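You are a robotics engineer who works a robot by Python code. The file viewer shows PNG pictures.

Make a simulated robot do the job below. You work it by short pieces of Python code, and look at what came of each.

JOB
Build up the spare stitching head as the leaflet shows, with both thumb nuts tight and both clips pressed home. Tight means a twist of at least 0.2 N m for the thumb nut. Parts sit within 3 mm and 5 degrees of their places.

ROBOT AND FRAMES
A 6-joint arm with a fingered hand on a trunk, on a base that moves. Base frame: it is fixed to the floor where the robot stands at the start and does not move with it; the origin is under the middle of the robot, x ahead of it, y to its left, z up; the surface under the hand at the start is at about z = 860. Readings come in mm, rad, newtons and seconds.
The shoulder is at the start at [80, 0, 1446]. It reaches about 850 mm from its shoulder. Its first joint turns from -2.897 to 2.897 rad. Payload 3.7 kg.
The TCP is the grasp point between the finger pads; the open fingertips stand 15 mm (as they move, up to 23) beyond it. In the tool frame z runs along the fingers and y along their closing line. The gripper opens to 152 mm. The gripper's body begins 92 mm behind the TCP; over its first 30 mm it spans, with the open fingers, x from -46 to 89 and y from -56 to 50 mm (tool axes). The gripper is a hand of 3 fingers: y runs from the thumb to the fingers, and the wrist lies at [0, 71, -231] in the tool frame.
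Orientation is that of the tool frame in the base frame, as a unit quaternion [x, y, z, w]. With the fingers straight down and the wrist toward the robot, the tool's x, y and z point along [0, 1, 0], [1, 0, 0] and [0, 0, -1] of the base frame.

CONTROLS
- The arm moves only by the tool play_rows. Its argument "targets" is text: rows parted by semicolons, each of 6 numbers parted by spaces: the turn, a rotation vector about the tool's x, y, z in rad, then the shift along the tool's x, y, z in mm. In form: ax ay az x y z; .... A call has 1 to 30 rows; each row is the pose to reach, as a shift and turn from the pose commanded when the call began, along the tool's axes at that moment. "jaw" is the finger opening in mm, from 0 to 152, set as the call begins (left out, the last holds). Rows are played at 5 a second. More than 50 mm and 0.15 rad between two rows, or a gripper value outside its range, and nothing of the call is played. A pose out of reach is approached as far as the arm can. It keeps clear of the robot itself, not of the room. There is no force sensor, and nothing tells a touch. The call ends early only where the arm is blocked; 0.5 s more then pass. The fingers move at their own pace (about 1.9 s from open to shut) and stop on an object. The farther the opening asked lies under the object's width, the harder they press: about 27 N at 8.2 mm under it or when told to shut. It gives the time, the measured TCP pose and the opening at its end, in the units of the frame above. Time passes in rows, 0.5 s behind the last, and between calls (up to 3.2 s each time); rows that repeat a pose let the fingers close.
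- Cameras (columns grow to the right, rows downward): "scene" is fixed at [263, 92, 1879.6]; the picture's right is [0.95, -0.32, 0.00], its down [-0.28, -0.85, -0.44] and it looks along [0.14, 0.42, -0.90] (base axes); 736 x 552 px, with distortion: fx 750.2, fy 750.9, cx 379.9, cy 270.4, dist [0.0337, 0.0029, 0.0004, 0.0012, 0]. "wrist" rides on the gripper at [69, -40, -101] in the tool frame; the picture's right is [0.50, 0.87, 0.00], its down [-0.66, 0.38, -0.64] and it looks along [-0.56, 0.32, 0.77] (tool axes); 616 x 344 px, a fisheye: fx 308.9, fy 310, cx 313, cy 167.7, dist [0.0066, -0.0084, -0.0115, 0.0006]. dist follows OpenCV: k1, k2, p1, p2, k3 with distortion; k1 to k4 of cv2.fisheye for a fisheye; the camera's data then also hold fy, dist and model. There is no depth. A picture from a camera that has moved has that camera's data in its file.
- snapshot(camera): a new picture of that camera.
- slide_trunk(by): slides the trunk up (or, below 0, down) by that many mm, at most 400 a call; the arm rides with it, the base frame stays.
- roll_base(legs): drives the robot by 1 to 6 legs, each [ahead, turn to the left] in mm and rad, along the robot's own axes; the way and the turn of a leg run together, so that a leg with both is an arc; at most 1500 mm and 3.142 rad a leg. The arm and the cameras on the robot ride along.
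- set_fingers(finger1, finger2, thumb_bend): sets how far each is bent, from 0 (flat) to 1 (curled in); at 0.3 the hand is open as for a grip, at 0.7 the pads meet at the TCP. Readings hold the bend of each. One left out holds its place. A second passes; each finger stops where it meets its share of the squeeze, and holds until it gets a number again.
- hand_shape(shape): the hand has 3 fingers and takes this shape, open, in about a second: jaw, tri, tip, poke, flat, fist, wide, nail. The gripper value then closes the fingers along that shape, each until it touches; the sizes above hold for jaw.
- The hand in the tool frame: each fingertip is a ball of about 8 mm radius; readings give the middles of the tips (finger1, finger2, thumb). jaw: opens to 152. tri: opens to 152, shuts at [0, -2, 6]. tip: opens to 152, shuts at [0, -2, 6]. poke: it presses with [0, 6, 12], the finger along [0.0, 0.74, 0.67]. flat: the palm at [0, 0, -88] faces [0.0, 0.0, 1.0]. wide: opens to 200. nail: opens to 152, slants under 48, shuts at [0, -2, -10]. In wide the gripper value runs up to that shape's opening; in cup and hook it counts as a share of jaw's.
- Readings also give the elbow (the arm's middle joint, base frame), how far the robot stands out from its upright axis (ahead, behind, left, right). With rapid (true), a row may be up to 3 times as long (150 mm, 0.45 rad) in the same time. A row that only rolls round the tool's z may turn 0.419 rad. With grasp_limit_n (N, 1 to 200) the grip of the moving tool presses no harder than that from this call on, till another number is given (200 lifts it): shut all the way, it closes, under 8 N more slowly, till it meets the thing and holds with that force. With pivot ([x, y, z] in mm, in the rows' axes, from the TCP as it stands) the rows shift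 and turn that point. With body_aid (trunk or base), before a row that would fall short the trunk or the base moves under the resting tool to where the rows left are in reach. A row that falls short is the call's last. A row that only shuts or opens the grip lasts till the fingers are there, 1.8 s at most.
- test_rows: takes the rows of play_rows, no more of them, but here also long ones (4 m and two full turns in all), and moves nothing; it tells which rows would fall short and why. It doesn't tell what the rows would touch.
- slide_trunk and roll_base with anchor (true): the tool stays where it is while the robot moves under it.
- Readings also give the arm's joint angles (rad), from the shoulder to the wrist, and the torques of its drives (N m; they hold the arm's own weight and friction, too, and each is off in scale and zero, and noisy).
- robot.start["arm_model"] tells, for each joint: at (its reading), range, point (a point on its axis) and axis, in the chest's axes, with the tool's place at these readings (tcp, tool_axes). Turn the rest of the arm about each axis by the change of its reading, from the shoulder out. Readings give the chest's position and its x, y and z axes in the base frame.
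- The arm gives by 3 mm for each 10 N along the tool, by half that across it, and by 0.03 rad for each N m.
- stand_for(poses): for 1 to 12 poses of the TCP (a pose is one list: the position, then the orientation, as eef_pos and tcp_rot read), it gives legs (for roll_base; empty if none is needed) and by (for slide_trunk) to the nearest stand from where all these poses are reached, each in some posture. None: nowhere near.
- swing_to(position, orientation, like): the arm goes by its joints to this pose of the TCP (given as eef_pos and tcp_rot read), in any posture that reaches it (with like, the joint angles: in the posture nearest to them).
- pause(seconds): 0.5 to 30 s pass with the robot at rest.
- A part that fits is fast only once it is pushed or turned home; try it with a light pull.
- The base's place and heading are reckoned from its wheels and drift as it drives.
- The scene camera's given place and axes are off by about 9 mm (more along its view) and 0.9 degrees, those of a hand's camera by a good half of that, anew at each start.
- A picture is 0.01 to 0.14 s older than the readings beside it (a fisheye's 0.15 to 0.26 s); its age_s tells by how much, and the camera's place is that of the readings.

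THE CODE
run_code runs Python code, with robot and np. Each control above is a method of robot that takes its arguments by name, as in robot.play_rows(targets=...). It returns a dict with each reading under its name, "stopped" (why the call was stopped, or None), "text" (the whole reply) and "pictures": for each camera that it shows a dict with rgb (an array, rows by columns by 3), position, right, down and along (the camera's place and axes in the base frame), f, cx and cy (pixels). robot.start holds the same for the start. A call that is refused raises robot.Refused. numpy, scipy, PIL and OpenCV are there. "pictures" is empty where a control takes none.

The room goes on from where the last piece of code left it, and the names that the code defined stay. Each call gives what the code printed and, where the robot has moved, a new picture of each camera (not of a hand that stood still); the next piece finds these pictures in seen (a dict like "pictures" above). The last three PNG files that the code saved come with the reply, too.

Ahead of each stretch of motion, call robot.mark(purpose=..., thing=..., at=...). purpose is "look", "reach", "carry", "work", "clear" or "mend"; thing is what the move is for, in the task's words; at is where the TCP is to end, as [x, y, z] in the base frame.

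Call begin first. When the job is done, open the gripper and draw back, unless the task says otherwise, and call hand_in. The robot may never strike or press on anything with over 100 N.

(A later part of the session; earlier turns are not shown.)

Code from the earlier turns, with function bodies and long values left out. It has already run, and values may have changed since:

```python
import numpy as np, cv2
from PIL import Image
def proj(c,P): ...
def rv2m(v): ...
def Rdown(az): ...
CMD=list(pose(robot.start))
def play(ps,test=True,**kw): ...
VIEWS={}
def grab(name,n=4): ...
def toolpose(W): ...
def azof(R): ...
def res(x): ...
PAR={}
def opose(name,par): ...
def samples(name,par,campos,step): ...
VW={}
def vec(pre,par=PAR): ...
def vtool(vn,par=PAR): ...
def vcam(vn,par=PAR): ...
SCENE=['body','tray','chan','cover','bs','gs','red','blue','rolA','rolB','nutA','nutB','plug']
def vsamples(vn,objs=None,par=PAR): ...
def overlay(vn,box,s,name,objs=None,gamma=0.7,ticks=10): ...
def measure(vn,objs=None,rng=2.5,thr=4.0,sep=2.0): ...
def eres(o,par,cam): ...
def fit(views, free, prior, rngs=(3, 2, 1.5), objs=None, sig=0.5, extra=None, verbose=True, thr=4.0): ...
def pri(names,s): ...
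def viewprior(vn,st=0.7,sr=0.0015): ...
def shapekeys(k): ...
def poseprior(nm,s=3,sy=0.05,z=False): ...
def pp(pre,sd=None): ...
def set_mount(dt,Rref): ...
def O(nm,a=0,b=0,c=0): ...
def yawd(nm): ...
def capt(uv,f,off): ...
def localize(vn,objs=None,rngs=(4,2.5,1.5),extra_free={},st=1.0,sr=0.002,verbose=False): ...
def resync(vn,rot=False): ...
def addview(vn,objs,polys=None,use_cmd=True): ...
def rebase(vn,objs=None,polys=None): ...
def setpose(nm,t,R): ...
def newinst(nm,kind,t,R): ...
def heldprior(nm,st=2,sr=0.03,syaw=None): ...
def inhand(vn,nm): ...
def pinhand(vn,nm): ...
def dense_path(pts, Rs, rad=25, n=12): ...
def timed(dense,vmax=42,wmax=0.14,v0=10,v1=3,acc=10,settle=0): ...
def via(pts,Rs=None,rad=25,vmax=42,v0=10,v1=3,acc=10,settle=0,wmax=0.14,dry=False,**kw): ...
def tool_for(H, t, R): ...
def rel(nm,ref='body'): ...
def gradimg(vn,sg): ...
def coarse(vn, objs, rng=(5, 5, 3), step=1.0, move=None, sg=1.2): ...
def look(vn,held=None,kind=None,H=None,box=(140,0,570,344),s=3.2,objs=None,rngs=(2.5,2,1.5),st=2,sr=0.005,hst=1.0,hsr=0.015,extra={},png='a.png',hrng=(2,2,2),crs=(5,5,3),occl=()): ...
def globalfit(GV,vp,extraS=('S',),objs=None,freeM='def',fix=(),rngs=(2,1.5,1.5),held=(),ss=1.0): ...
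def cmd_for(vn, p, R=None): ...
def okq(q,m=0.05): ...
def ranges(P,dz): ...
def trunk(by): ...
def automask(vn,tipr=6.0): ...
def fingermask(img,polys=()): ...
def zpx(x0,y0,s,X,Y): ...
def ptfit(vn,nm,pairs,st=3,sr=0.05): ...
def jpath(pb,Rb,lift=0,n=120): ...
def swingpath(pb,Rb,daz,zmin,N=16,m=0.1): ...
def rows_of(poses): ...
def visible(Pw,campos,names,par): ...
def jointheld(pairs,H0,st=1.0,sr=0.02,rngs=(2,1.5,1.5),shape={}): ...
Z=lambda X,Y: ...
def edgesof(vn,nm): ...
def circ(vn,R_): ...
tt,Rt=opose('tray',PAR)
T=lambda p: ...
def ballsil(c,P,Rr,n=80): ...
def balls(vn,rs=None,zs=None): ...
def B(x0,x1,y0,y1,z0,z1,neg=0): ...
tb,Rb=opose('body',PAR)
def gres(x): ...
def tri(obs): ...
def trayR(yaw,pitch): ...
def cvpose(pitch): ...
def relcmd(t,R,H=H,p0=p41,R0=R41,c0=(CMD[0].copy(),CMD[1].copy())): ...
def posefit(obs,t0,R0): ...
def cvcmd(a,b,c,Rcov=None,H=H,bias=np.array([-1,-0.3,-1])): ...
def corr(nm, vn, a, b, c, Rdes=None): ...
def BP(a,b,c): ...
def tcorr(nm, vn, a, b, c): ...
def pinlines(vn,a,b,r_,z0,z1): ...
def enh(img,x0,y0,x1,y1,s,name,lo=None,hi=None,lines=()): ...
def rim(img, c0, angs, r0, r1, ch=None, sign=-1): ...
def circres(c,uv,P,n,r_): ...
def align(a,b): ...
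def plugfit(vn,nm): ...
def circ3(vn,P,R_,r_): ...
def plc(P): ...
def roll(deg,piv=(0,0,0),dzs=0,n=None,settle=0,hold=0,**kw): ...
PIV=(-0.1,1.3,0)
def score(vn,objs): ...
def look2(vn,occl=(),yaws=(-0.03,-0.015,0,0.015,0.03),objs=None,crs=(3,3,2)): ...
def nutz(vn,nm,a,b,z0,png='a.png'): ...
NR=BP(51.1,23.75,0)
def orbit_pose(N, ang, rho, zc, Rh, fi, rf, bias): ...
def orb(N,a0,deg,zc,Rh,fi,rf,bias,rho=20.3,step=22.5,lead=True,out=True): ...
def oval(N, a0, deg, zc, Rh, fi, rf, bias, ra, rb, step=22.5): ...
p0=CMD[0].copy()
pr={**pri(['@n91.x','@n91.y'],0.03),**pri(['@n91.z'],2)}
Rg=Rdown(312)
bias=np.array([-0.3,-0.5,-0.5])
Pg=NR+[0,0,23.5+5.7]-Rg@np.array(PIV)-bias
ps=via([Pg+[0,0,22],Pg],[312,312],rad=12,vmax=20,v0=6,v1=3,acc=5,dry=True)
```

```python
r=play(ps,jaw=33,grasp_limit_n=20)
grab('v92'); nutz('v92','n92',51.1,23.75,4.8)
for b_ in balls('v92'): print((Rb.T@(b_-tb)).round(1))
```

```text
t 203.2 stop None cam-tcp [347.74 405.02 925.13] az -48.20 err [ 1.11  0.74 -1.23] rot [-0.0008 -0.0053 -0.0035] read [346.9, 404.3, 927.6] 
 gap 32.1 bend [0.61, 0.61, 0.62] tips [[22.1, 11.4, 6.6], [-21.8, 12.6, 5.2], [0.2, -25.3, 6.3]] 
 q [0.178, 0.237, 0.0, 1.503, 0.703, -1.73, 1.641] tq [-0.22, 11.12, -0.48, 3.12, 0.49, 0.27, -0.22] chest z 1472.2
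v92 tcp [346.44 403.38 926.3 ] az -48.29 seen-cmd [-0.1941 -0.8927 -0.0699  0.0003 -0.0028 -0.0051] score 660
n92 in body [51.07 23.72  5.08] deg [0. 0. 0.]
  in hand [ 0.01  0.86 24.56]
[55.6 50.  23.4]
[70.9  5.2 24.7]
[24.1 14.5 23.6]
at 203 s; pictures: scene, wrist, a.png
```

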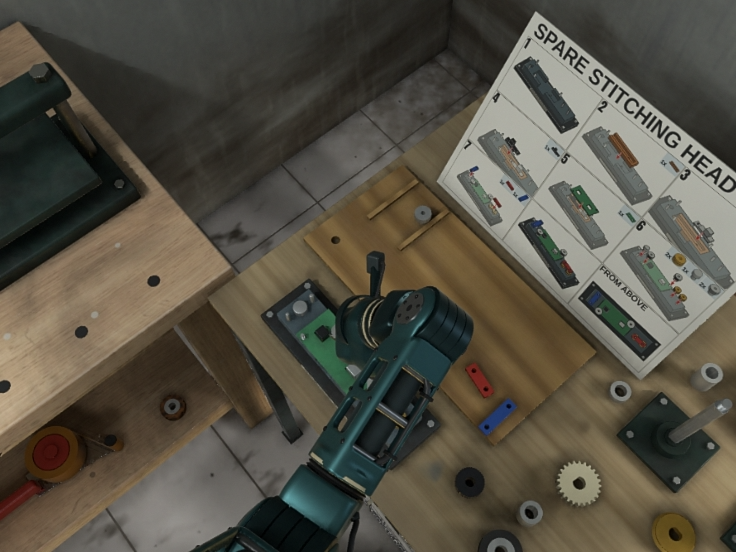

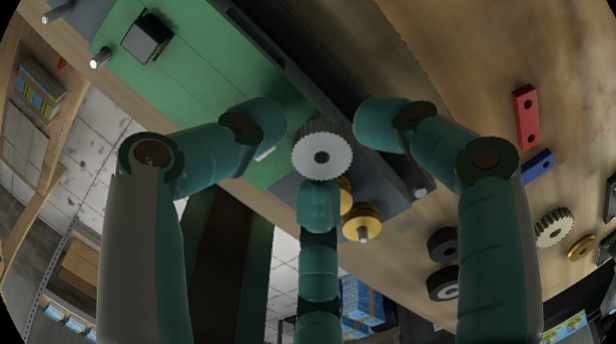

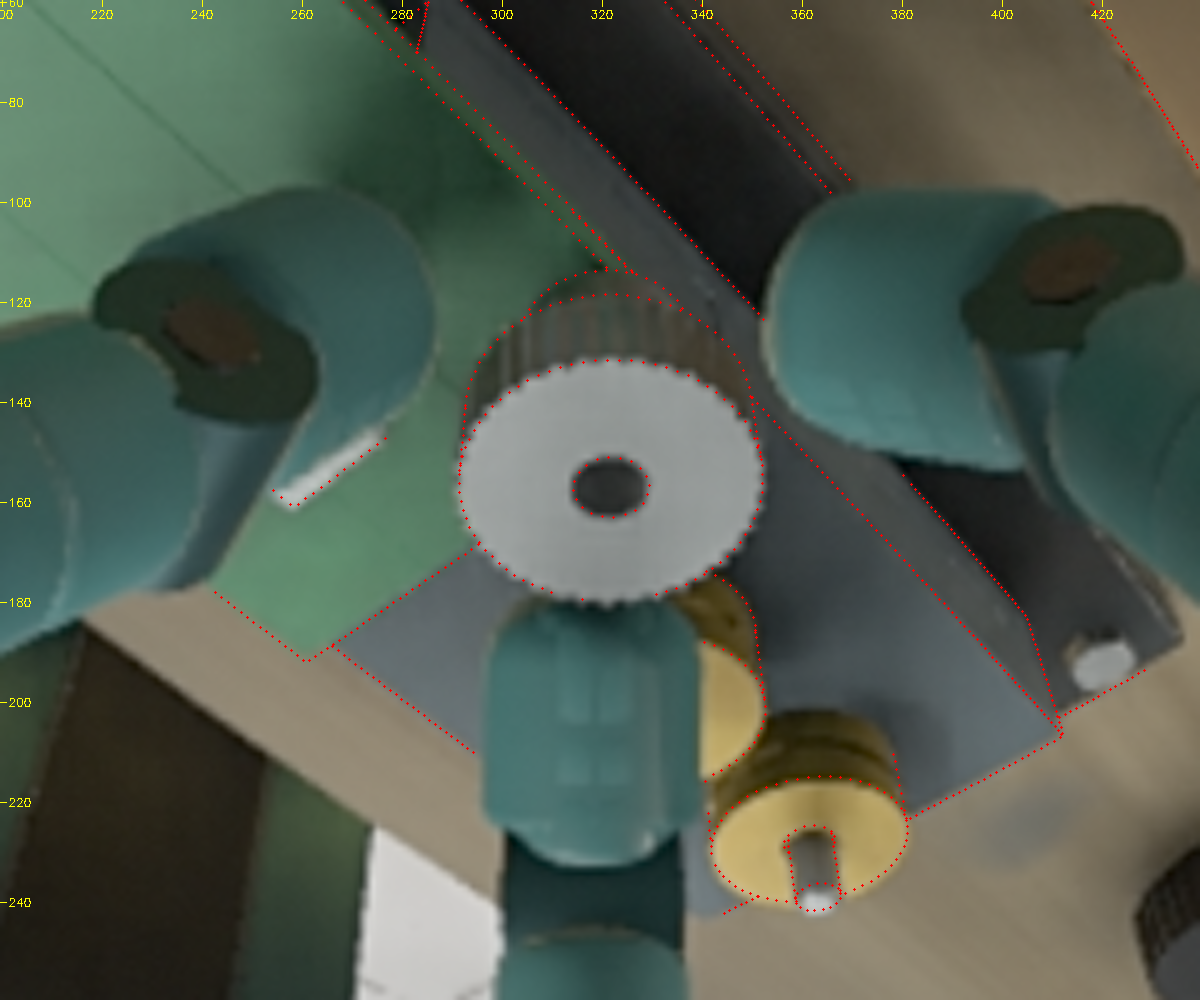

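```python
robot.mark(purpose='work',thing='thumb nut',at=[float(x) for x in CMD[0]])
r=roll(45,piv=PIV,hold=2,n=4,jaw=0,grasp_limit_n=20)
grab('v93'); nutz('v93','n93',51.1,23.75,4.8)
for b_ in balls('v93'): print((Rb.T@(b_-tb)).round(1))
```

```text
t 205.4 stop None cam-tcp [347.71 405.86 926.86] az -92.58 err [0.11 1.32 0.49] rot [-0.001   0.0017  0.0073] read [347.2, 404.9, 926.4] 
 gap 20.5 bend [0.65, 0.65, 0.65] tips [[16.3, 9.1, 6.2], [-15.5, 9.7, 5.6], [0.0, -17.1, 5.3]] 
 q [0.129, 0.098, 0.0, 1.689, 0.499, -1.295, 2.327] tq [-0.35, 10.0, -0.39, 3.75, 0.35, 0.97, 0.08] chest z 1472.2
v93 tcp [347.21 403.56 925.41] az -89.99 seen-cmd [-0.3964 -0.9748 -0.9598 -0.0007  0.0056  0.0525] score 866
n93 in body [51.06 23.75  5.29] deg [0. 0. 0.]
  in hand [ 0.04  0.76 23.45]
[67.1 36.7 22.7]
[52.9  3.7 23.5]
[32.5 31.7 23.7]
at 205 s; pictures: scene, wrist, a.png
```

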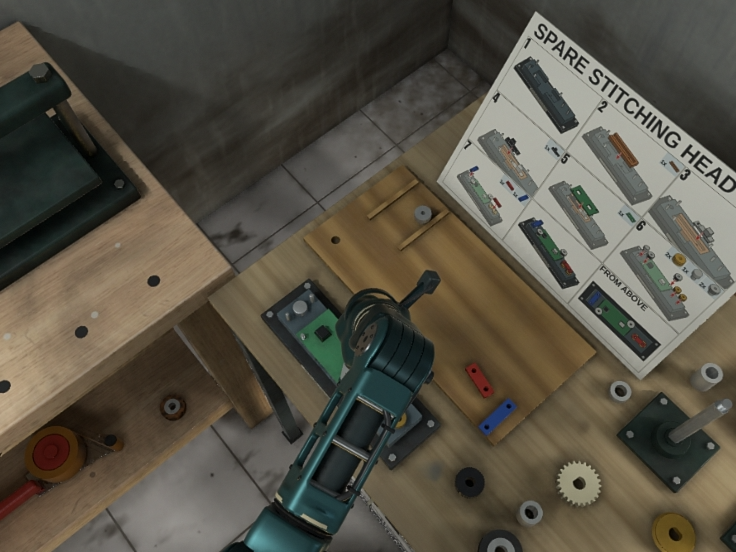

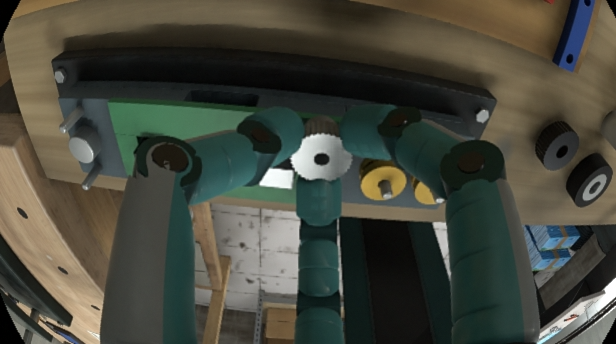

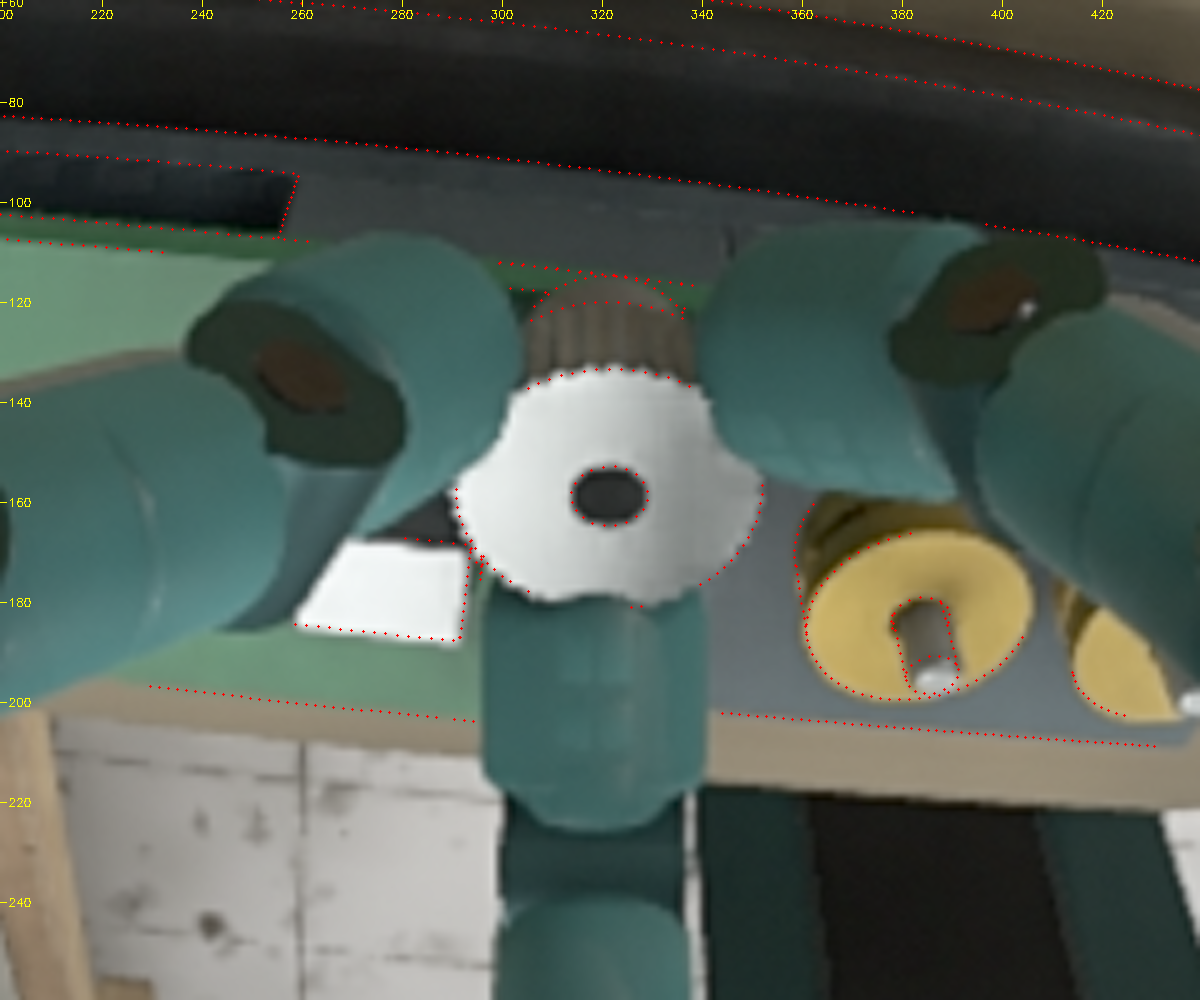

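```python
for i in range(74,94):
    v=VIEWS.get('v%d'%i)
    if v: print(i,'az %.0f'%(azof(v['cmd'][1])%360),v['r']['joint torques'],v['r']['finger_gap'],v['r']['joint angles'])
s=robot.snapshot(camera='wrist'); print(s['text'])
```

```text
74 az 274 [0.13, 19.72, -0.47, 3.2, 0.43, 0.47, -0.12] 38.4 [0.201, 0.866, 0.0, 0.735, 0.599, -1.23, 2.063]
75 az 274 [-0.18, 20.76, -0.42, 3.38, 0.38, 0.38, -0.12] 20.9 [0.202, 0.894, 0.0, 0.606, 0.623, -1.147, 2.0]
76 az 327 [0.01, 12.99, -0.41, 2.45, 0.46, 0.22, -0.16] 20.9 [0.168, 0.302, 0.0, 1.464, 0.707, -1.918, 1.468]
77 az 327 [-0.26, 12.55, -0.41, 2.91, 0.51, 0.13, -0.2] 20.6 [0.169, 0.304, 0.0, 1.443, 0.702, -1.904, 1.454]
78 az 327 [-0.31, 12.29, -0.36, 2.76, 0.51, 0.15, -0.19] 20.7 [0.168, 0.302, 0.0, 1.436, 0.7, -1.897, 1.449]
79 az 327 [-0.25, 12.46, -0.45, 2.88, 0.5, 0.14, -0.16] 20.8 [0.168, 0.302, 0.0, 1.424, 0.696, -1.887, 1.44]
80 az 327 [-0.25, 11.34, -0.42, 1.54, 0.32, 0.35, -0.28] 20.9 [0.168, 0.302, 0.0, 1.414, 0.696, -1.88, 1.433]
81 az 242 [-0.95, 7.06, -0.42, 2.42, 0.02, 0.43, -0.07] 20.9 [0.051, 0.049, 0.0, 1.756, 0.199, -1.129, 2.843]
82 az 332 [-0.65, 10.45, -0.43, 1.07, 0.39, -0.68, 0.2] 31.7 [0.166, 0.316, 0.0, 1.396, 0.684, -1.923, 1.354]
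83 az 332 [0.1, 13.14, -0.35, 2.34, 0.45, 0.19, -0.12] 33.4 [0.166, 0.314, 0.0, 1.405, 0.688, -1.932, 1.358]
84 az 332 [0.11, 13.05, -0.51, 2.19, 0.52, 0.08, -0.12] 32.8 [0.166, 0.312, 0.0, 1.407, 0.688, -1.93, 1.36]
85 az 310 [-0.8, 11.33, -0.45, 2.95, 0.42, 0.34, -0.22] 104.6 [0.279, 0.243, 0.0, 1.534, 0.712, -1.801, 1.611]
86 az 310 [0.43, 11.77, -0.35, 3.05, 0.37, 0.41, -0.18] 107.9 [0.297, 0.243, 0.0, 1.513, 0.709, -1.798, 1.583]
87 az 310 [1.84, 12.34, -0.43, 3.22, 0.11, 0.62, -0.25] 109.5 [0.307, 0.25, 0.0, 1.501, 0.709, -1.806, 1.573]
88 az 310 [2.73, 14.14, -0.43, 3.74, -0.49, 1.11, -0.31] 110.6 [0.318, 0.251, 0.0, 1.497, 0.71, -1.817, 1.56]
89 az 310 [2.4, 14.23, -0.34, 3.5, -0.4, 1.11, -0.4] 111.2 [0.321, 0.248, 0.0, 1.497, 0.709, -1.815, 1.557]
90 az 310 [-10.98, 21.89, -0.47, 5.7, 4.64, 6.18, -2.13] 107.7 [0.337, 0.248, 0.0, 1.496, 0.696, -1.857, 1.538]
91 az 310 [-0.15, 11.75, -0.49, 2.34, 0.52, 0.26, -0.18] 111.8 [0.379, 0.225, 0.0, 1.602, 0.721, -1.906, 1.573]
92 az 312 [-0.22, 11.12, -0.48, 3.12, 0.49, 0.27, -0.22] 32.1 [0.178, 0.237, 0.0, 1.503, 0.703, -1.73, 1.641]
93 az 267 [-0.35, 10.0, -0.39, 3.75, 0.35, 0.97, 0.08] 20.5 [0.129, 0.098, 0.0, 1.689, 0.499, -1.295, 2.327]
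taken
at 205 s; pictures: none, as the robot has not moved
```

```python
am=robot.start['arm_model']
def knurl(vn,nm,show_=None):
    c=vcam(vn); img=VW[vn]['img'].mean(2).astype(np.float32); t,R=opose(nm,PAR)
    th=np.radians(np.arange(0,360,0.5)); rr=np.linspace(11.5,14,11)
    P=t+np.stack([rr[:,None]*np.cos(th),rr[:,None]*np.sin(th),21.88+0*rr[:,None]*th],-1)
    uv=proj(c,P).astype(np.float32); top=cv2.remap(img,uv[...,0],uv[...,1],cv2.INTER_CUBIC)
    zz=np.linspace(20,13,15)
    P=t+np.stack([12.8*np.cos(th)+0*zz[:,None],12.8*np.sin(th)+0*zz[:,None],zz[:,None]+0*th],-1)
    uv=proj(c,P).astype(np.float32); side=cv2.remap(img,uv[...,0],uv[...,1],cv2.INTER_CUBIC)
    return th,top,side
from scipy.ndimage import gaussian_filter1d as gf1
rows=[]
for vn,nm in [('v89','n89'),('v91','n91'),('v92','n92'),('v93','n93')]:
    th,top,side=knurl(vn,nm); s=top[3:8].mean(0); s=s-gf1(s,8,mode='wrap')
    sp=np.fft.rfft(np.clip(s,-12,12)); k=np.argsort(-np.abs(sp[25:70]))[:3]+25
    print(vn,[(int(i),int(abs(sp[i])),round(float((-np.degrees(np.angle(sp[i]))/i)%(360/i)),2)) for i in k])
    rows+= [np.repeat(top,4,0),np.repeat(np.clip(side*2,0,255),3,0),np.zeros((4,720))]
Image.fromarray(cv2.resize(np.clip(np.vstack(rows),0,255).astype(np.uint8),None,fx=2,fy=2,interpolation=cv2.INTER_LINEAR)).save('a.png')
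```

```text
v89 [(36, 3829, 5.76), (35, 2030, 7.39), (38, 961, 7.2)]
v91 [(37, 2771, 4.8), (36, 2696, 2.59), (34, 800, 2.59)]
v92 [(36, 3624, 2.72), (35, 1233, 3.03), (37, 883, 7.0)]
v93 [(36, 2668, 9.15), (39, 1223, 1.69), (33, 1008, 7.24)]
at 205 s; pictures: a.png
```

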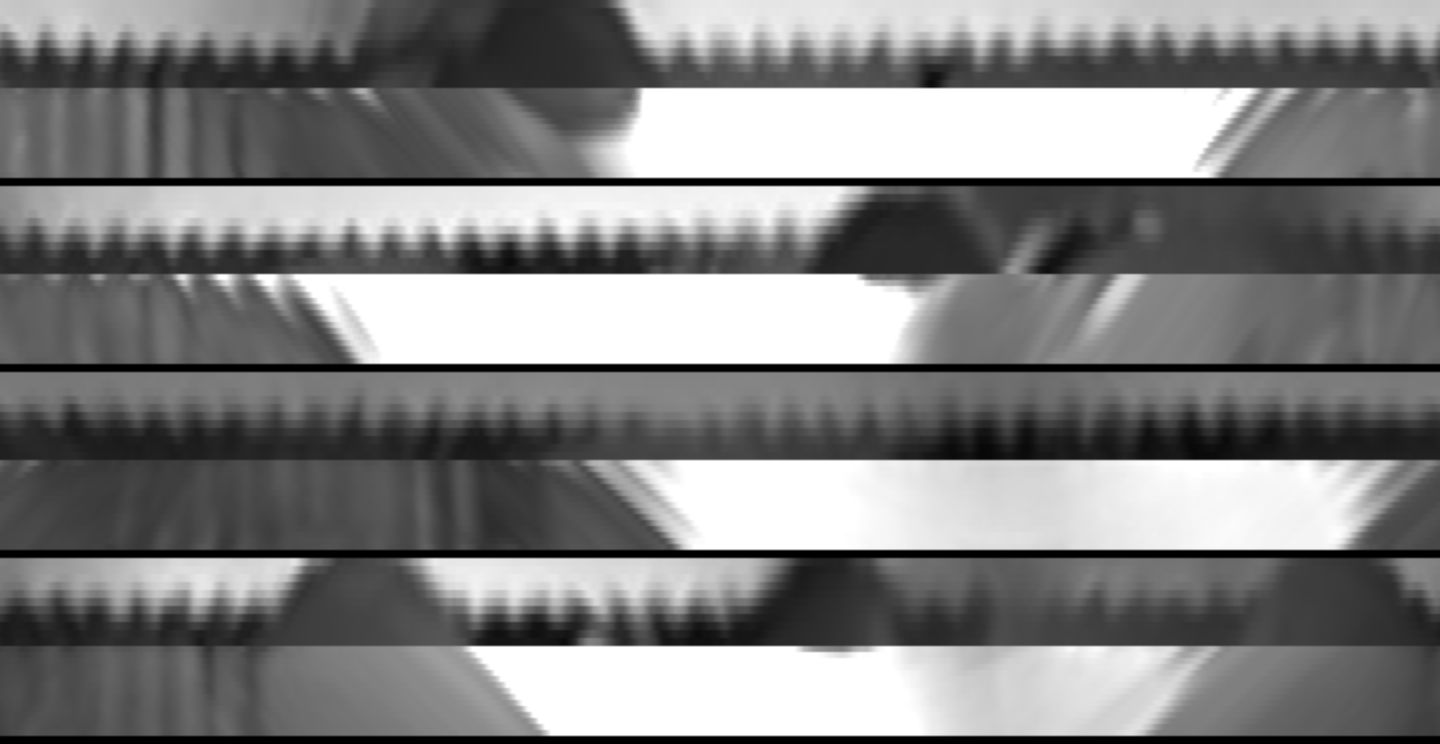

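```python
def kphase(vn,nm):
    th,top,side=knurl(vn,nm); s=top[3:8].mean(0); s=s-gf1(s,8,mode='wrap'); s=np.clip(s,-12,12)
    z=s*np.exp(-1j*36*th); ph=lambda z:(-np.degrees(np.angle(z))/36)%10
    print(vn,'knurl phase %.2f amp %d'%(ph(z.sum()),abs(z.sum())),'by sector',[(round(float(ph(x.sum())),1),int(abs(x.sum()))) for x in z.reshape(9,-1)]); return ph(z.sum())
grab('v94',8); nutz('v94','n94',51.1,23.75,4.8,png=None); kphase('v92','n92'); kphase('v93','n93'); kphase('v94','n94')
print(VIEWS['v94']['wrist'].get('age_s'),VIEWS['v93']['wrist'].get('age_s'))
print(np.abs(VIEWS['v94']['wrist']['img']-VIEWS['v93']['wrist']['img']).mean())
```

```text
v94 tcp [348.05 403.58 925.34] az -90.44 seen-cmd [ 0.4525 -0.9526 -1.0251 -0.003   0.0135  0.0447] score 498
n94 in body [51.14 23.76  4.39] deg [0. 0. 0.]
  in hand [-0.56  0.79 24.3 ]
v92 knurl phase 2.72 amp 3624 by sector [(3.2, 433), (3.3, 484), (3.6, 515), (2.9, 436), (2.8, 283), (1.9, 402), (1.9, 454), (2.1, 522), (2.7, 378)]
v93 knurl phase 9.15 amp 2668 by sector [(9.3, 550), (9.3, 446), (9.8, 128), (9.0, 574), (8.9, 354), (8.3, 116), (9.2, 251), (9.2, 207), (9.1, 78)]
v94 knurl phase 8.64 amp 2044 by sector [(7.5, 533), (7.3, 432), (9.0, 139), (9.1, 544), (9.9, 400), (8.5, 69), (10.0, 210), (9.3, 149), (8.9, 73)]
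0.175 0.175
2.0501614
at 205 s; pictures: none, as the robot has not moved
```

```python
def refit(vn,like,occl=(),objs=None):
    objs=objs or SCENE; addview(vn,SCENE+list(occl))
    for k in 'abcdef': PAR['#%s.%s'%(vn,k)]=PAR['#%s.%s'%(like,k)]
    pr=pri(['#%s.%s'%(vn,k) for k in 'abc'],2); pr.update(pri(['#%s.%s'%(vn,k) for k in 'de'],0.004)); pr.update(pri(['#%s.f'%vn],0.03))
    fit([vn],list(pr),pr,rngs=(2.5,2,1.5),objs=objs,verbose=False); p,R=vtool(vn); print(vn,p.round(2),'az %.2f'%azof(R),vec('#'+vn).round(4),'score %.0f'%score(vn,objs))
setpose('n94',*opose('n93',PAR)); refit('v94','v93',['n94']); kphase('v94','n94')
print(seen.keys(), seen['wrist'].get('age_s'), np.abs(seen['wrist']['rgb']-VIEWS['v94']['wrist']['img']).mean(), toolpose(seen['wrist'])[0], azof(toolpose(seen['wrist'])[1]), azof(toolpose(VIEWS['v94']['wrist'])[1]))
d=np.abs(VIEWS['v94']['wrist']['img']-VIEWS['v93']['wrist']['img']).mean(2)
Image.fromarray(np.clip(cv2.resize(d*10,None,fx=2,fy=2),0,255).astype(np.uint8)).save('a.png')
```

```text
v94 [347.28 403.56 925.44] az -89.98 [-0.324  -0.976  -0.927  -0.0009  0.0062  0.0527] score 858
v94 knurl phase 9.12 amp 2659 by sector [(9.2, 547), (9.1, 440), (9.6, 131), (8.9, 573), (9.0, 358), (8.5, 113), (9.4, 238), (9.4, 207), (9.2, 76)]
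dict_keys(['scene', 'wrist']) 0.175 5.0699487 [347.71323947 405.85566174 926.860717  ] -92.57897246498594 -92.57897246498594
at 205 s; pictures: a.png
```

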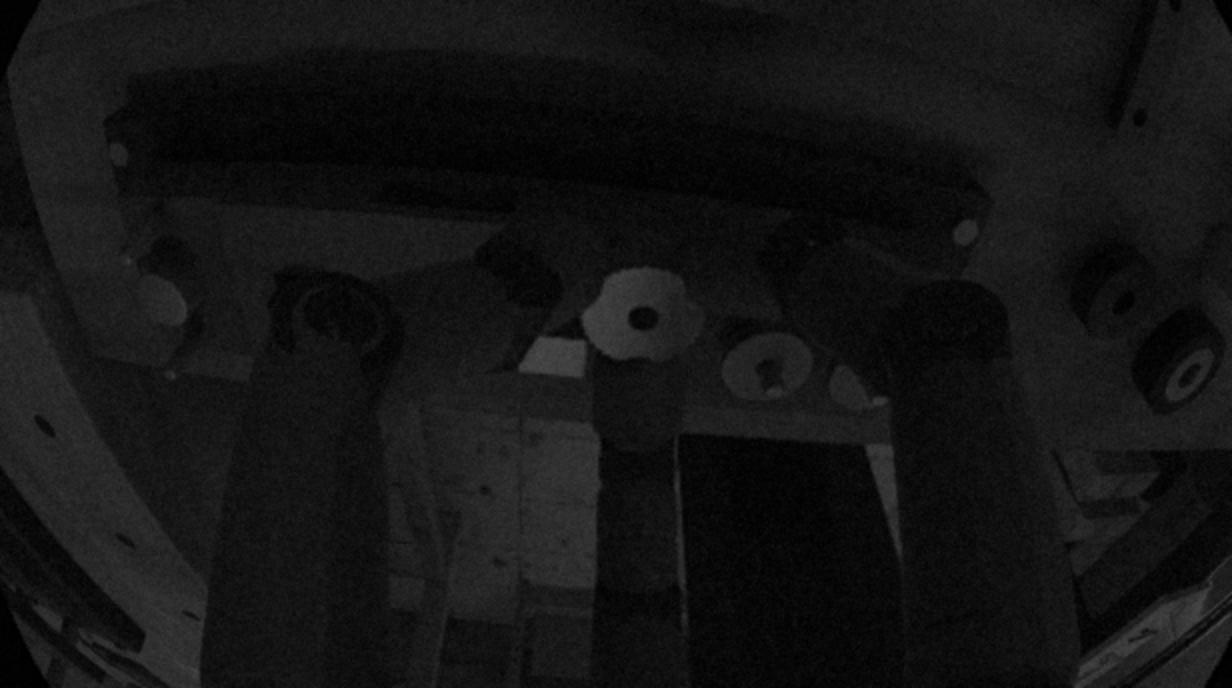

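```python
AMq=np.array(am['at']); AMp=np.array(am['point']); AMa=np.array(am['axis'])
def chain(q):
    Rr=np.eye(3); tr=np.zeros(3); A=[];P=[]
    for i in range(7):
        a=Rr@AMa[i]; p=Rr@AMp[i]+tr; A.append(a);P.append(p)
        if np.linalg.norm(AMa[i])>0:
            Ri=rv2m(a/np.linalg.norm(a)*(q[i]-AMq[i])); Rr=Ri@Rr; tr=Ri@(tr-p)+p
    return np.array(A),np.array(P),Rr@np.array(am['tcp'])+tr,Rr@np.array(am['tool_axes']).T
names=[k for k in VIEWS if 'r' in VIEWS[k] and 'joint torques' in VIEWS[k]['r']]
Q=np.array([VIEWS[k]['r']['joint angles'] for k in names]); TQ=np.array([VIEWS[k]['r']['joint torques'] for k in names])
def regress(q,j):
    A,P,t,R=chain(q); gv=np.array([0,0,-1.]); f=[1.0]
    pts=[P[3],P[4],P[5],t,t+R[:,0]*100,t+R[:,1]*100,t-R[:,2]*100]
    use={0:[],1:[0,2,3,4,5],3:[2,3,4,5],4:[3,4,5],5:[3,4,5],6:[4,5]}[j]
    return f+[A[j]@np.cross(pts[u]-P[j],gv)/1000 for u in use]
GM={}
for j in (0,1,3,4,5,6):
    X=np.array([regress(q,j) for q in Q]); y=TQ[:,j]; w=np.ones(len(y))
    for it in range(30):
        c=np.linalg.lstsq(X*w[:,None],y*w,rcond=1e-3)[0]; e=y-X@c; s=1.48*np.median(abs(e)); w=1/np.sqrt(1+(e/s)**2)
    GM[j]=(c,s); print(j+1,c.round(2),round(s,3))
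def wrench(r,sm=0.08,verbose=True):
    q=r['joint angles']; A,P,t,R=chain(q); js=list(GM)
    e=np.array([r['joint torques'][j]-np.dot(regress(q,j),GM[j][0]) for j in js]); s=np.array([GM[j][1] for j in js])
    J=np.array([np.r_[np.cross(A[j],t-P[j])/1000,A[j]] for j in js])   # wrench that the hand puts on the world, chest axes
    H=(J/s[:,None]).T@(J/s[:,None])+np.diag([1/50**2]*3+[1/sm**2]*2+[1/2.**2]); w=np.linalg.solve(H,(J/s[:,None]).T@(e/s)); sd=np.sqrt(np.diag(np.linalg.inv(H)))
    if verbose: print('  F',w[:3].round(1),'+-',sd[:3].round(1),'Mz %.2f +- %.2f'%(w[5],sd[5]),'res',e.round(2))
    return w
for k in ['v75','v79','v80','v81','v82','v84','v89','v90','v91','v92','v93']: print(k,end=''); wrench(VIEWS[k]['r'])
```

```text
1 [-0.24] 0.369
2 [  1.02 -26.07 -40.86  -1.26   0.52  20.69] 0.727
4 [ -3.86 -45.65   0.72  -0.05  19.22] 0.423
5 [ 0.05 -6.25 -0.19 -0.06] 0.058
6 [ 0.25 -6.37  0.05  4.2 ] 0.099
7 [-0.82  9.76 -8.72] 0.046
v75  F [-0.9 -0.2  1.5] +- [0.6 0.4 1.1] Mz -0.04 +- 0.07 res [ 0.06  0.48  0.29 -0.03 -0.11  0.07]
v79  F [-0.2  0.1  0.2] +- [0.5 0.5 1.2] Mz -0.02 +- 0.06 res [-0.01 -0.2   0.07  0.02 -0.03  0.03]
v80  F [ 0.7  0.5 -4.9] +- [0.5 0.5 1.2] Mz 0.02 +- 0.06 res [-0.01 -1.32 -1.28 -0.16  0.18 -0.09]
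v81  F [-0.9  0.2 -3.4] +- [0.8 0.4 1.5] Mz -0.14 +- 0.06 res [-0.71 -2.48 -0.97 -0.14 -0.37  0.11]
v82  F [-3.9  0.8 -2. ] +- [0.5 0.5 1.2] Mz -0.06 +- 0.06 res [-0.41 -2.31 -1.66 -0.08 -0.81  0.4 ]
v84  F [-0.4  0.1  0.1] +- [0.5 0.5 1.2] Mz -0.06 +- 0.06 res [ 0.35  0.34 -0.54  0.05 -0.05  0.07]
v89  F [ 2.6 -5.2  0.3] +- [0.5 0.5 1.2] Mz -0.16 +- 0.06 res [ 2.64  2.31  0.63 -0.89  0.87 -0.21]
v90  F [ 28.3  16.6 -10.8] +- [0.5 0.5 1.2] Mz -0.52 +- 0.06 res [-10.74   9.9    2.75   4.18   5.97  -1.95]
v91  F [ 0.1  0.3 -0.5] +- [0.5 0.5 1.2] Mz -0.02 +- 0.06 res [ 0.09  0.26 -0.45  0.05  0.01  0.01]
v92  F [-0.1  0.  -0.2] +- [0.5 0.5 1.2] Mz 0.03 +- 0.06 res [ 0.02 -0.69  0.21 -0.   -0.02 -0.03]
v93  F [0.6 0.4 0.1] +- [0.7 0.4 1.4] Mz -0.38 +- 0.06 res [-0.11 -0.16  0.46 -0.    0.33  0.27]
at 205 s; pictures: none, as the robot has not moved
```

```python
r=roll(6,piv=PIV,n=2,settle=1,jaw=0,grasp_limit_n=24); wrench(r)
grab('v95'); nutz('v95','n95',51.1,23.75,4.8); kphase('v95','n95')
```

```text
t 206.6 stop None cam-tcp [349.31 404.74 925.2 ] az -98.49 err [ 1.58  0.23 -1.16] rot [-0.0012  0.0036  0.0089] read [347.2, 404.9, 926.4] 
 gap 20.5 bend [0.65, 0.65, 0.65] tips [[16.3, 9.1, 6.2], [-15.5, 9.7, 5.6], [0.0, -17.1, 5.3]] 
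 q [0.113, 0.082, 0.0, 1.709, 0.44, -1.244, 2.44] tq [-0.06, 11.2, -0.45, 4.06, 0.46, 0.92, 0.17] chest z 1472.2
  F [-0.2  0.5  2.8] +- [0.7 0.4 1.4] Mz -0.40 +- 0.06 res [0.18 1.24 0.73 0.15 0.24 0.36]
v95 tcp [347.48 403.53 925.47] az -98.66 seen-cmd [-0.2514 -0.9838 -0.8943  0.0001  0.0063  0.006 ] score 802
n95 in body [51.09 23.75  5.16] deg [0. 0. 0.]
  in hand [-0.09  0.79 23.65]
v95 knurl phase 0.83 amp 2824 by sector [(0.8, 559), (0.1, 237), (0.7, 158), (1.2, 567), (1.1, 211), (0.0, 358), (1.2, 474), (1.1, 284), (0.2, 87)]
at 207 s; pictures: scene, wrist, a.png
```

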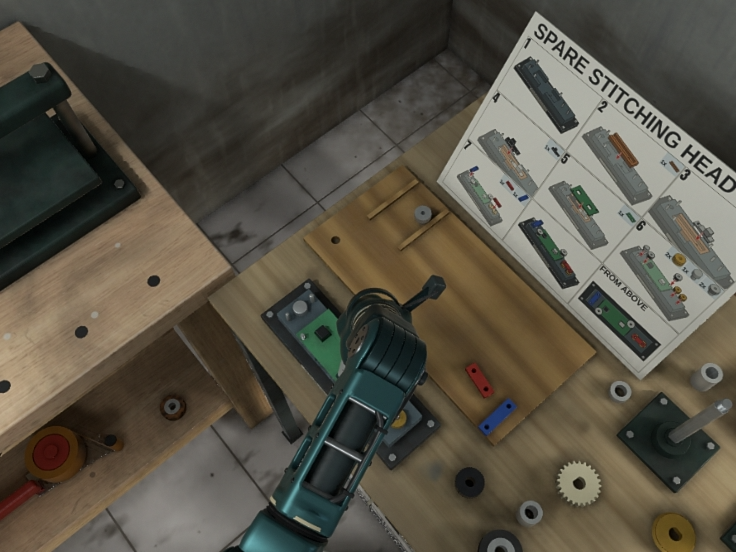

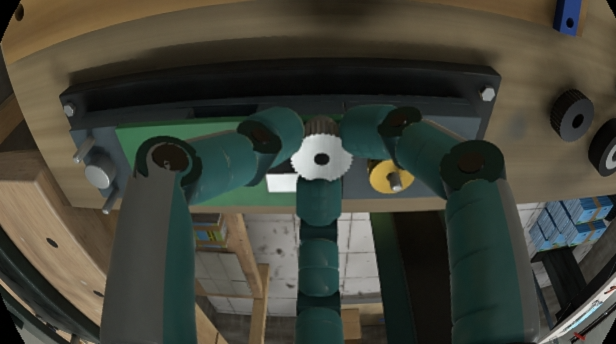

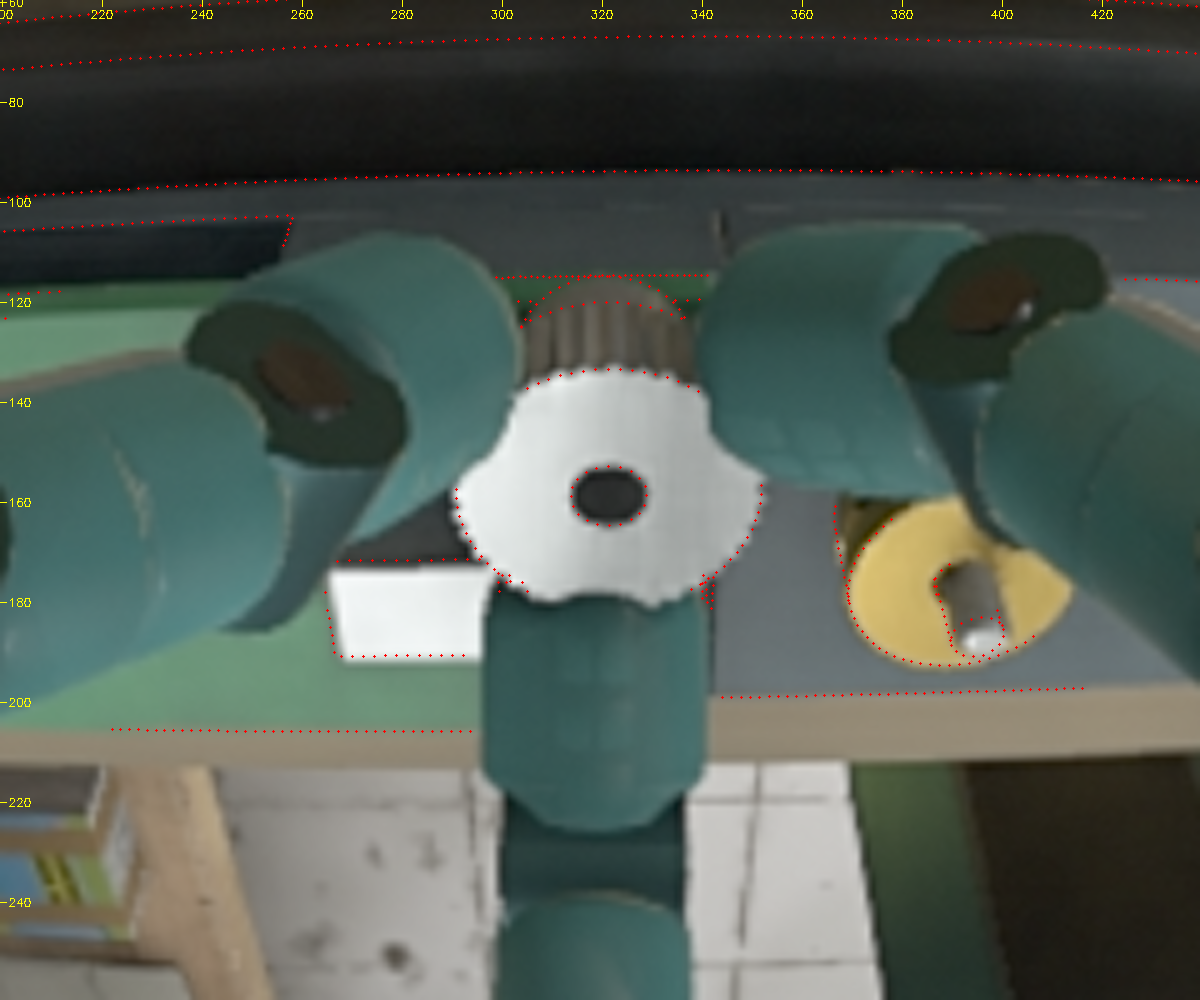

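```python
r=play([(CMD[0],CMD[1])],jaw=33); wrench(r)
grab('v96'); nutz('v96','n96',51.1,23.75,4.8); kphase('v96','n96')
```

```text
t 208.4 stop None cam-tcp [348.84 405.47 925.56] az -98.95 err [ 1.1   0.95 -0.81] rot [-0.003   0.005   0.0008] read [347.2, 404.9, 926.5] 
 gap 33.5 bend [0.61, 0.62, 0.61] tips [[22.5, 11.8, 5.8], [-21.3, 12.7, 6.5], [0.2, -23.6, 5.8]] 
 q [0.112, 0.082, 0.0, 1.709, 0.435, -1.241, 2.45] tq [-0.29, 9.65, -0.35, 3.13, 0.34, 0.74, -0.23] chest z 1472.2
  F [ 0.6  0.2 -1.1] +- [0.7 0.4 1.4] Mz 0.04 +- 0.06 res [-0.05 -0.32 -0.21  0.03  0.05 -0.04]
v96 tcp [347.48 403.74 926.85] az -99.16 seen-cmd [-0.2602 -0.7669  0.484  -0.0008  0.0069 -0.0027] score 777
n96 in body [51.04 23.75  5.15] deg [0. 0. 0.]
  in hand [-0.04  0.95 25.04]
v96 knurl phase 1.72 amp 4377 by sector [(2.1, 571), (2.3, 578), (2.3, 581), (1.7, 534), (1.1, 559), (0.6, 420), (0.9, 394), (1.4, 519), (2.3, 539)]
at 208 s; pictures: scene, wrist, a.png
```

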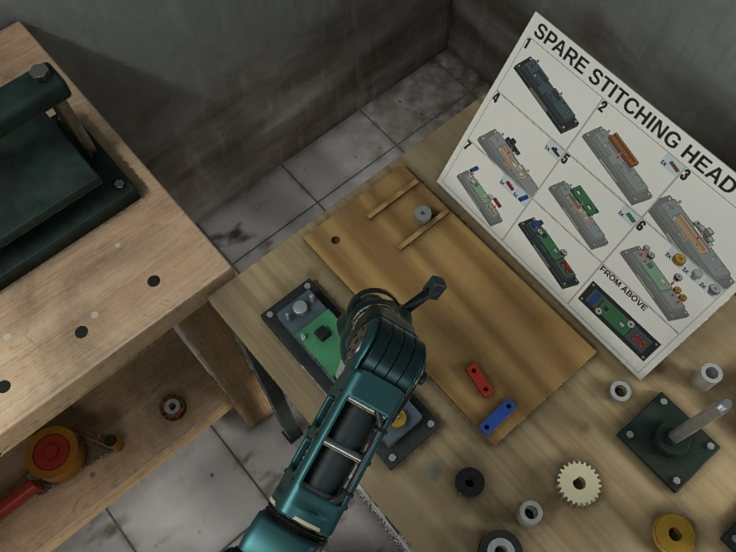

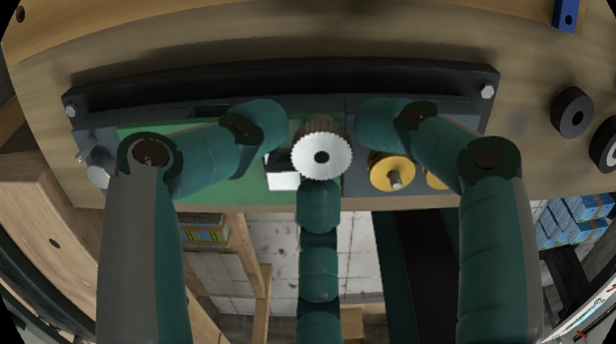

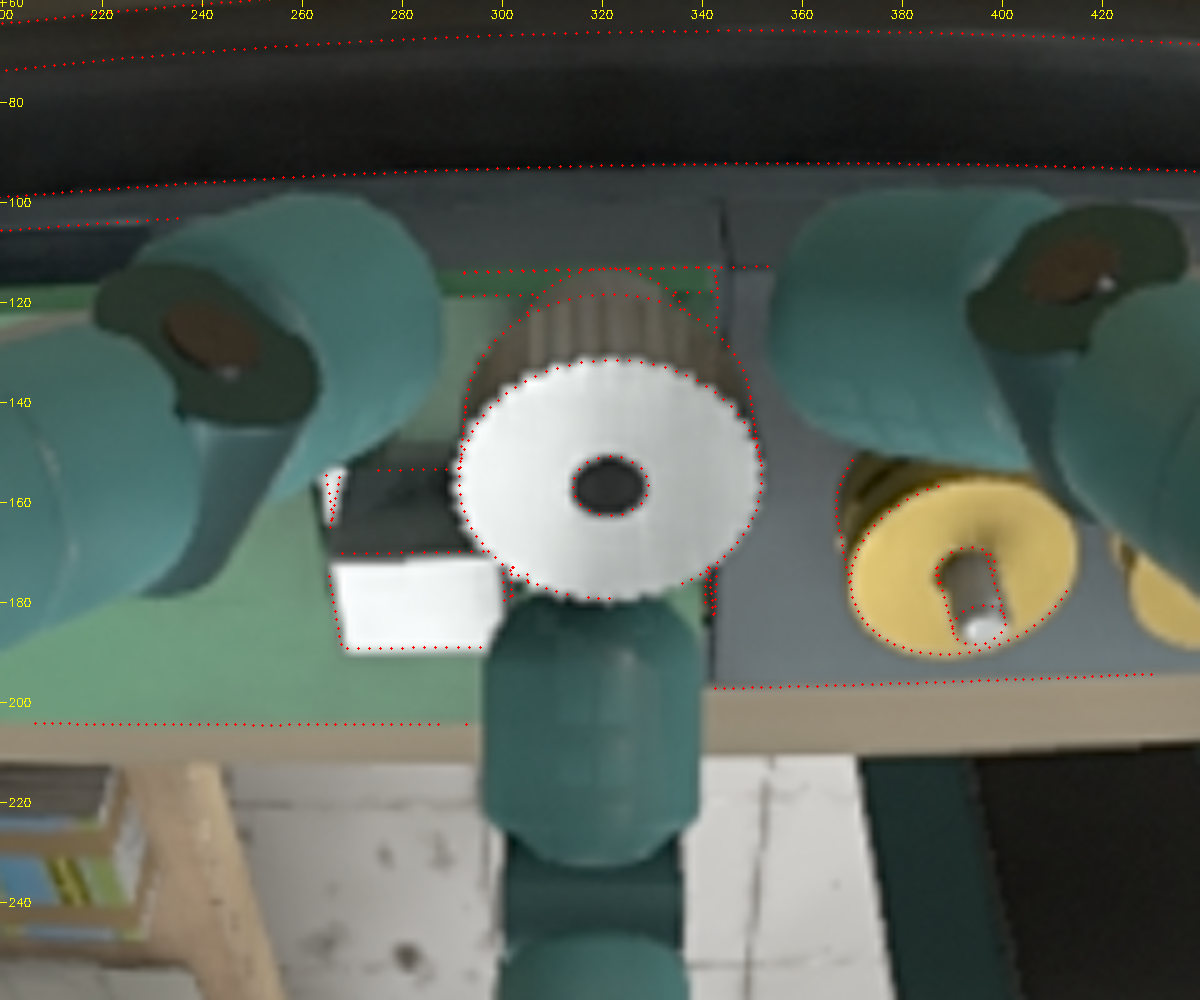

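```python
newinst('nutR','nut',BP(51.1,23.75,5.1),Rb); 
if 'nutR' not in SCENE: SCENE.append('nutR')
NB=O('nutB'); print(NB, tt, yawd('tray') if 'yawd' in globals() else '')
Pn=NB+[0,0,18.7+5.7]
for dz in (-100,-130,-150,-165,-180,-200,-225): print(dz,ranges(Pn,dz),ranges(Pn+[0,0,25],dz))
NL=BP(-51.1,-23.75,0); print(NL)
for z_ in (60,35,30): print(z_,ranges(NL+[0,0,z_],0),ranges(NL+[0,0,z_],-30),ranges(NL+[0,0,z_],-60))
print([ (k,round(float(v),1)) for k,v in PAR.items() if k.startswith('tray.')])
```

```text
[487.21930786 619.4628619  868.49563132] [478.37578787 496.04065558 868.49563132] -66.9417813405973
-100 [] []
-130 [] [(209, 225), (240, 255)]
-150 [(213, 225), (240, 252)] [(200, 224), (241, 265)]
-165 [(204, 224), (240, 261)] [(194, 224), (241, 270)]
-180 [(198, 224), (241, 267)] [(190, 223), (241, 275)]
-200 [(191, 223), (241, 273)] [(185, 223), (242, 279)]
-225 [(185, 223), (242, 279)] [(181, 222), (242, 284)]
[263.45399808 478.23366841 896.66669885]
60 [(146, 236), (255, 345)] [(155, 235), (256, 336)] [(163, 234), (256, 328)]
35 [(137, 237), (254, 353)] [(147, 236), (255, 343)] [(156, 235), (256, 335)]
30 [(135, 237), (254, 355)] [(146, 236), (255, 345)] [(155, 235), (256, 336)]
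[('tray.l', 207.1), ('tray.w', 100.4), ('tray.h', 3.1), ('tray.ra', -165.4), ('tray.rb', -94.9), ('tray.rw', 3.9), ('tray.r0', -4.6), ('tray.r1', 95.6), ('tray.rh', 6.2)]
at 208 s; pictures: none, as the robot has not moved
```

```python
Rg=Rdown(257); bias=np.array([-0.3,-0.7,0.0])
Pn=NB+[0,0,18.7+5.7]-Rg@np.array(PIV)-bias
robot.mark(purpose='reach',thing='thumb nut (second)',at=[float(x) for x in Pn])
DZ=168
r=via([CMD[0]+[0,0,45],Pn+[0,0,DZ+7]],[261,257],rad=25,vmax=45,v0=10,v1=10,acc=12,jaw=38,grasp_limit_n=12)
r=trunk(-DZ)
grab('v97'); look2('v97',objs=['tray','nutB'],yaws=(0,),crs=(4,4,4)); overlay('v97',(140,0,570,344),3,'a.png',ticks=20); pinhand('v97','nutB')
```

```text
t 211.1 stop None cam-tcp [ 488.01  623.4  1066.93] az -102.86 err [ 0.11  1.99 -0.97] rot [-0.0051 -0.0026  0.0025] read [488.5, 622.2, 1067.8] 
 gap 38.7 bend [0.6, 0.6, 0.6] tips [[23.6, 12.9, 6.2], [-24.2, 13.9, 5.3], [-0.3, -27.1, 6.0]] 
 q [-0.01, 1.065, 0.0, 0.489, 0.368, -0.948, 2.539] tq [-0.27, 22.16, -0.48, 3.16, 0.3, 0.74, -0.24] chest z 1471.2
t 213.7 stop None cam-tcp [488.05 622.78 899.33] az -102.88 err [ 0.14  1.37 -0.56] rot [-0.0027 -0.003   0.0022] read [487.6, 621.1, 900.4] 
 gap 38.7 bend [0.6, 0.6, 0.6] tips [[23.6, 12.9, 6.2], [-24.2, 13.9, 5.3], [-0.3, -27.1, 6.0]] 
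 q [-0.009, 1.065, 0.0, 0.483, 0.37, -0.942, 2.536] tq [0.04, 21.75, -0.44, 2.96, 0.28, 0.79, -0.25] chest z 1305.1
v97 tcp [488.06 623.45 899.37] az -102.94 seen-cmd [ 0.146   2.0459 -0.5283  0.0008 -0.0048  0.0011] score 222
nutB in hand [-0.06  4.13 30.86] rot deg [ -0.08  -0.27 -12.94]
at 214 s; pictures: scene, wrist, a.png
```

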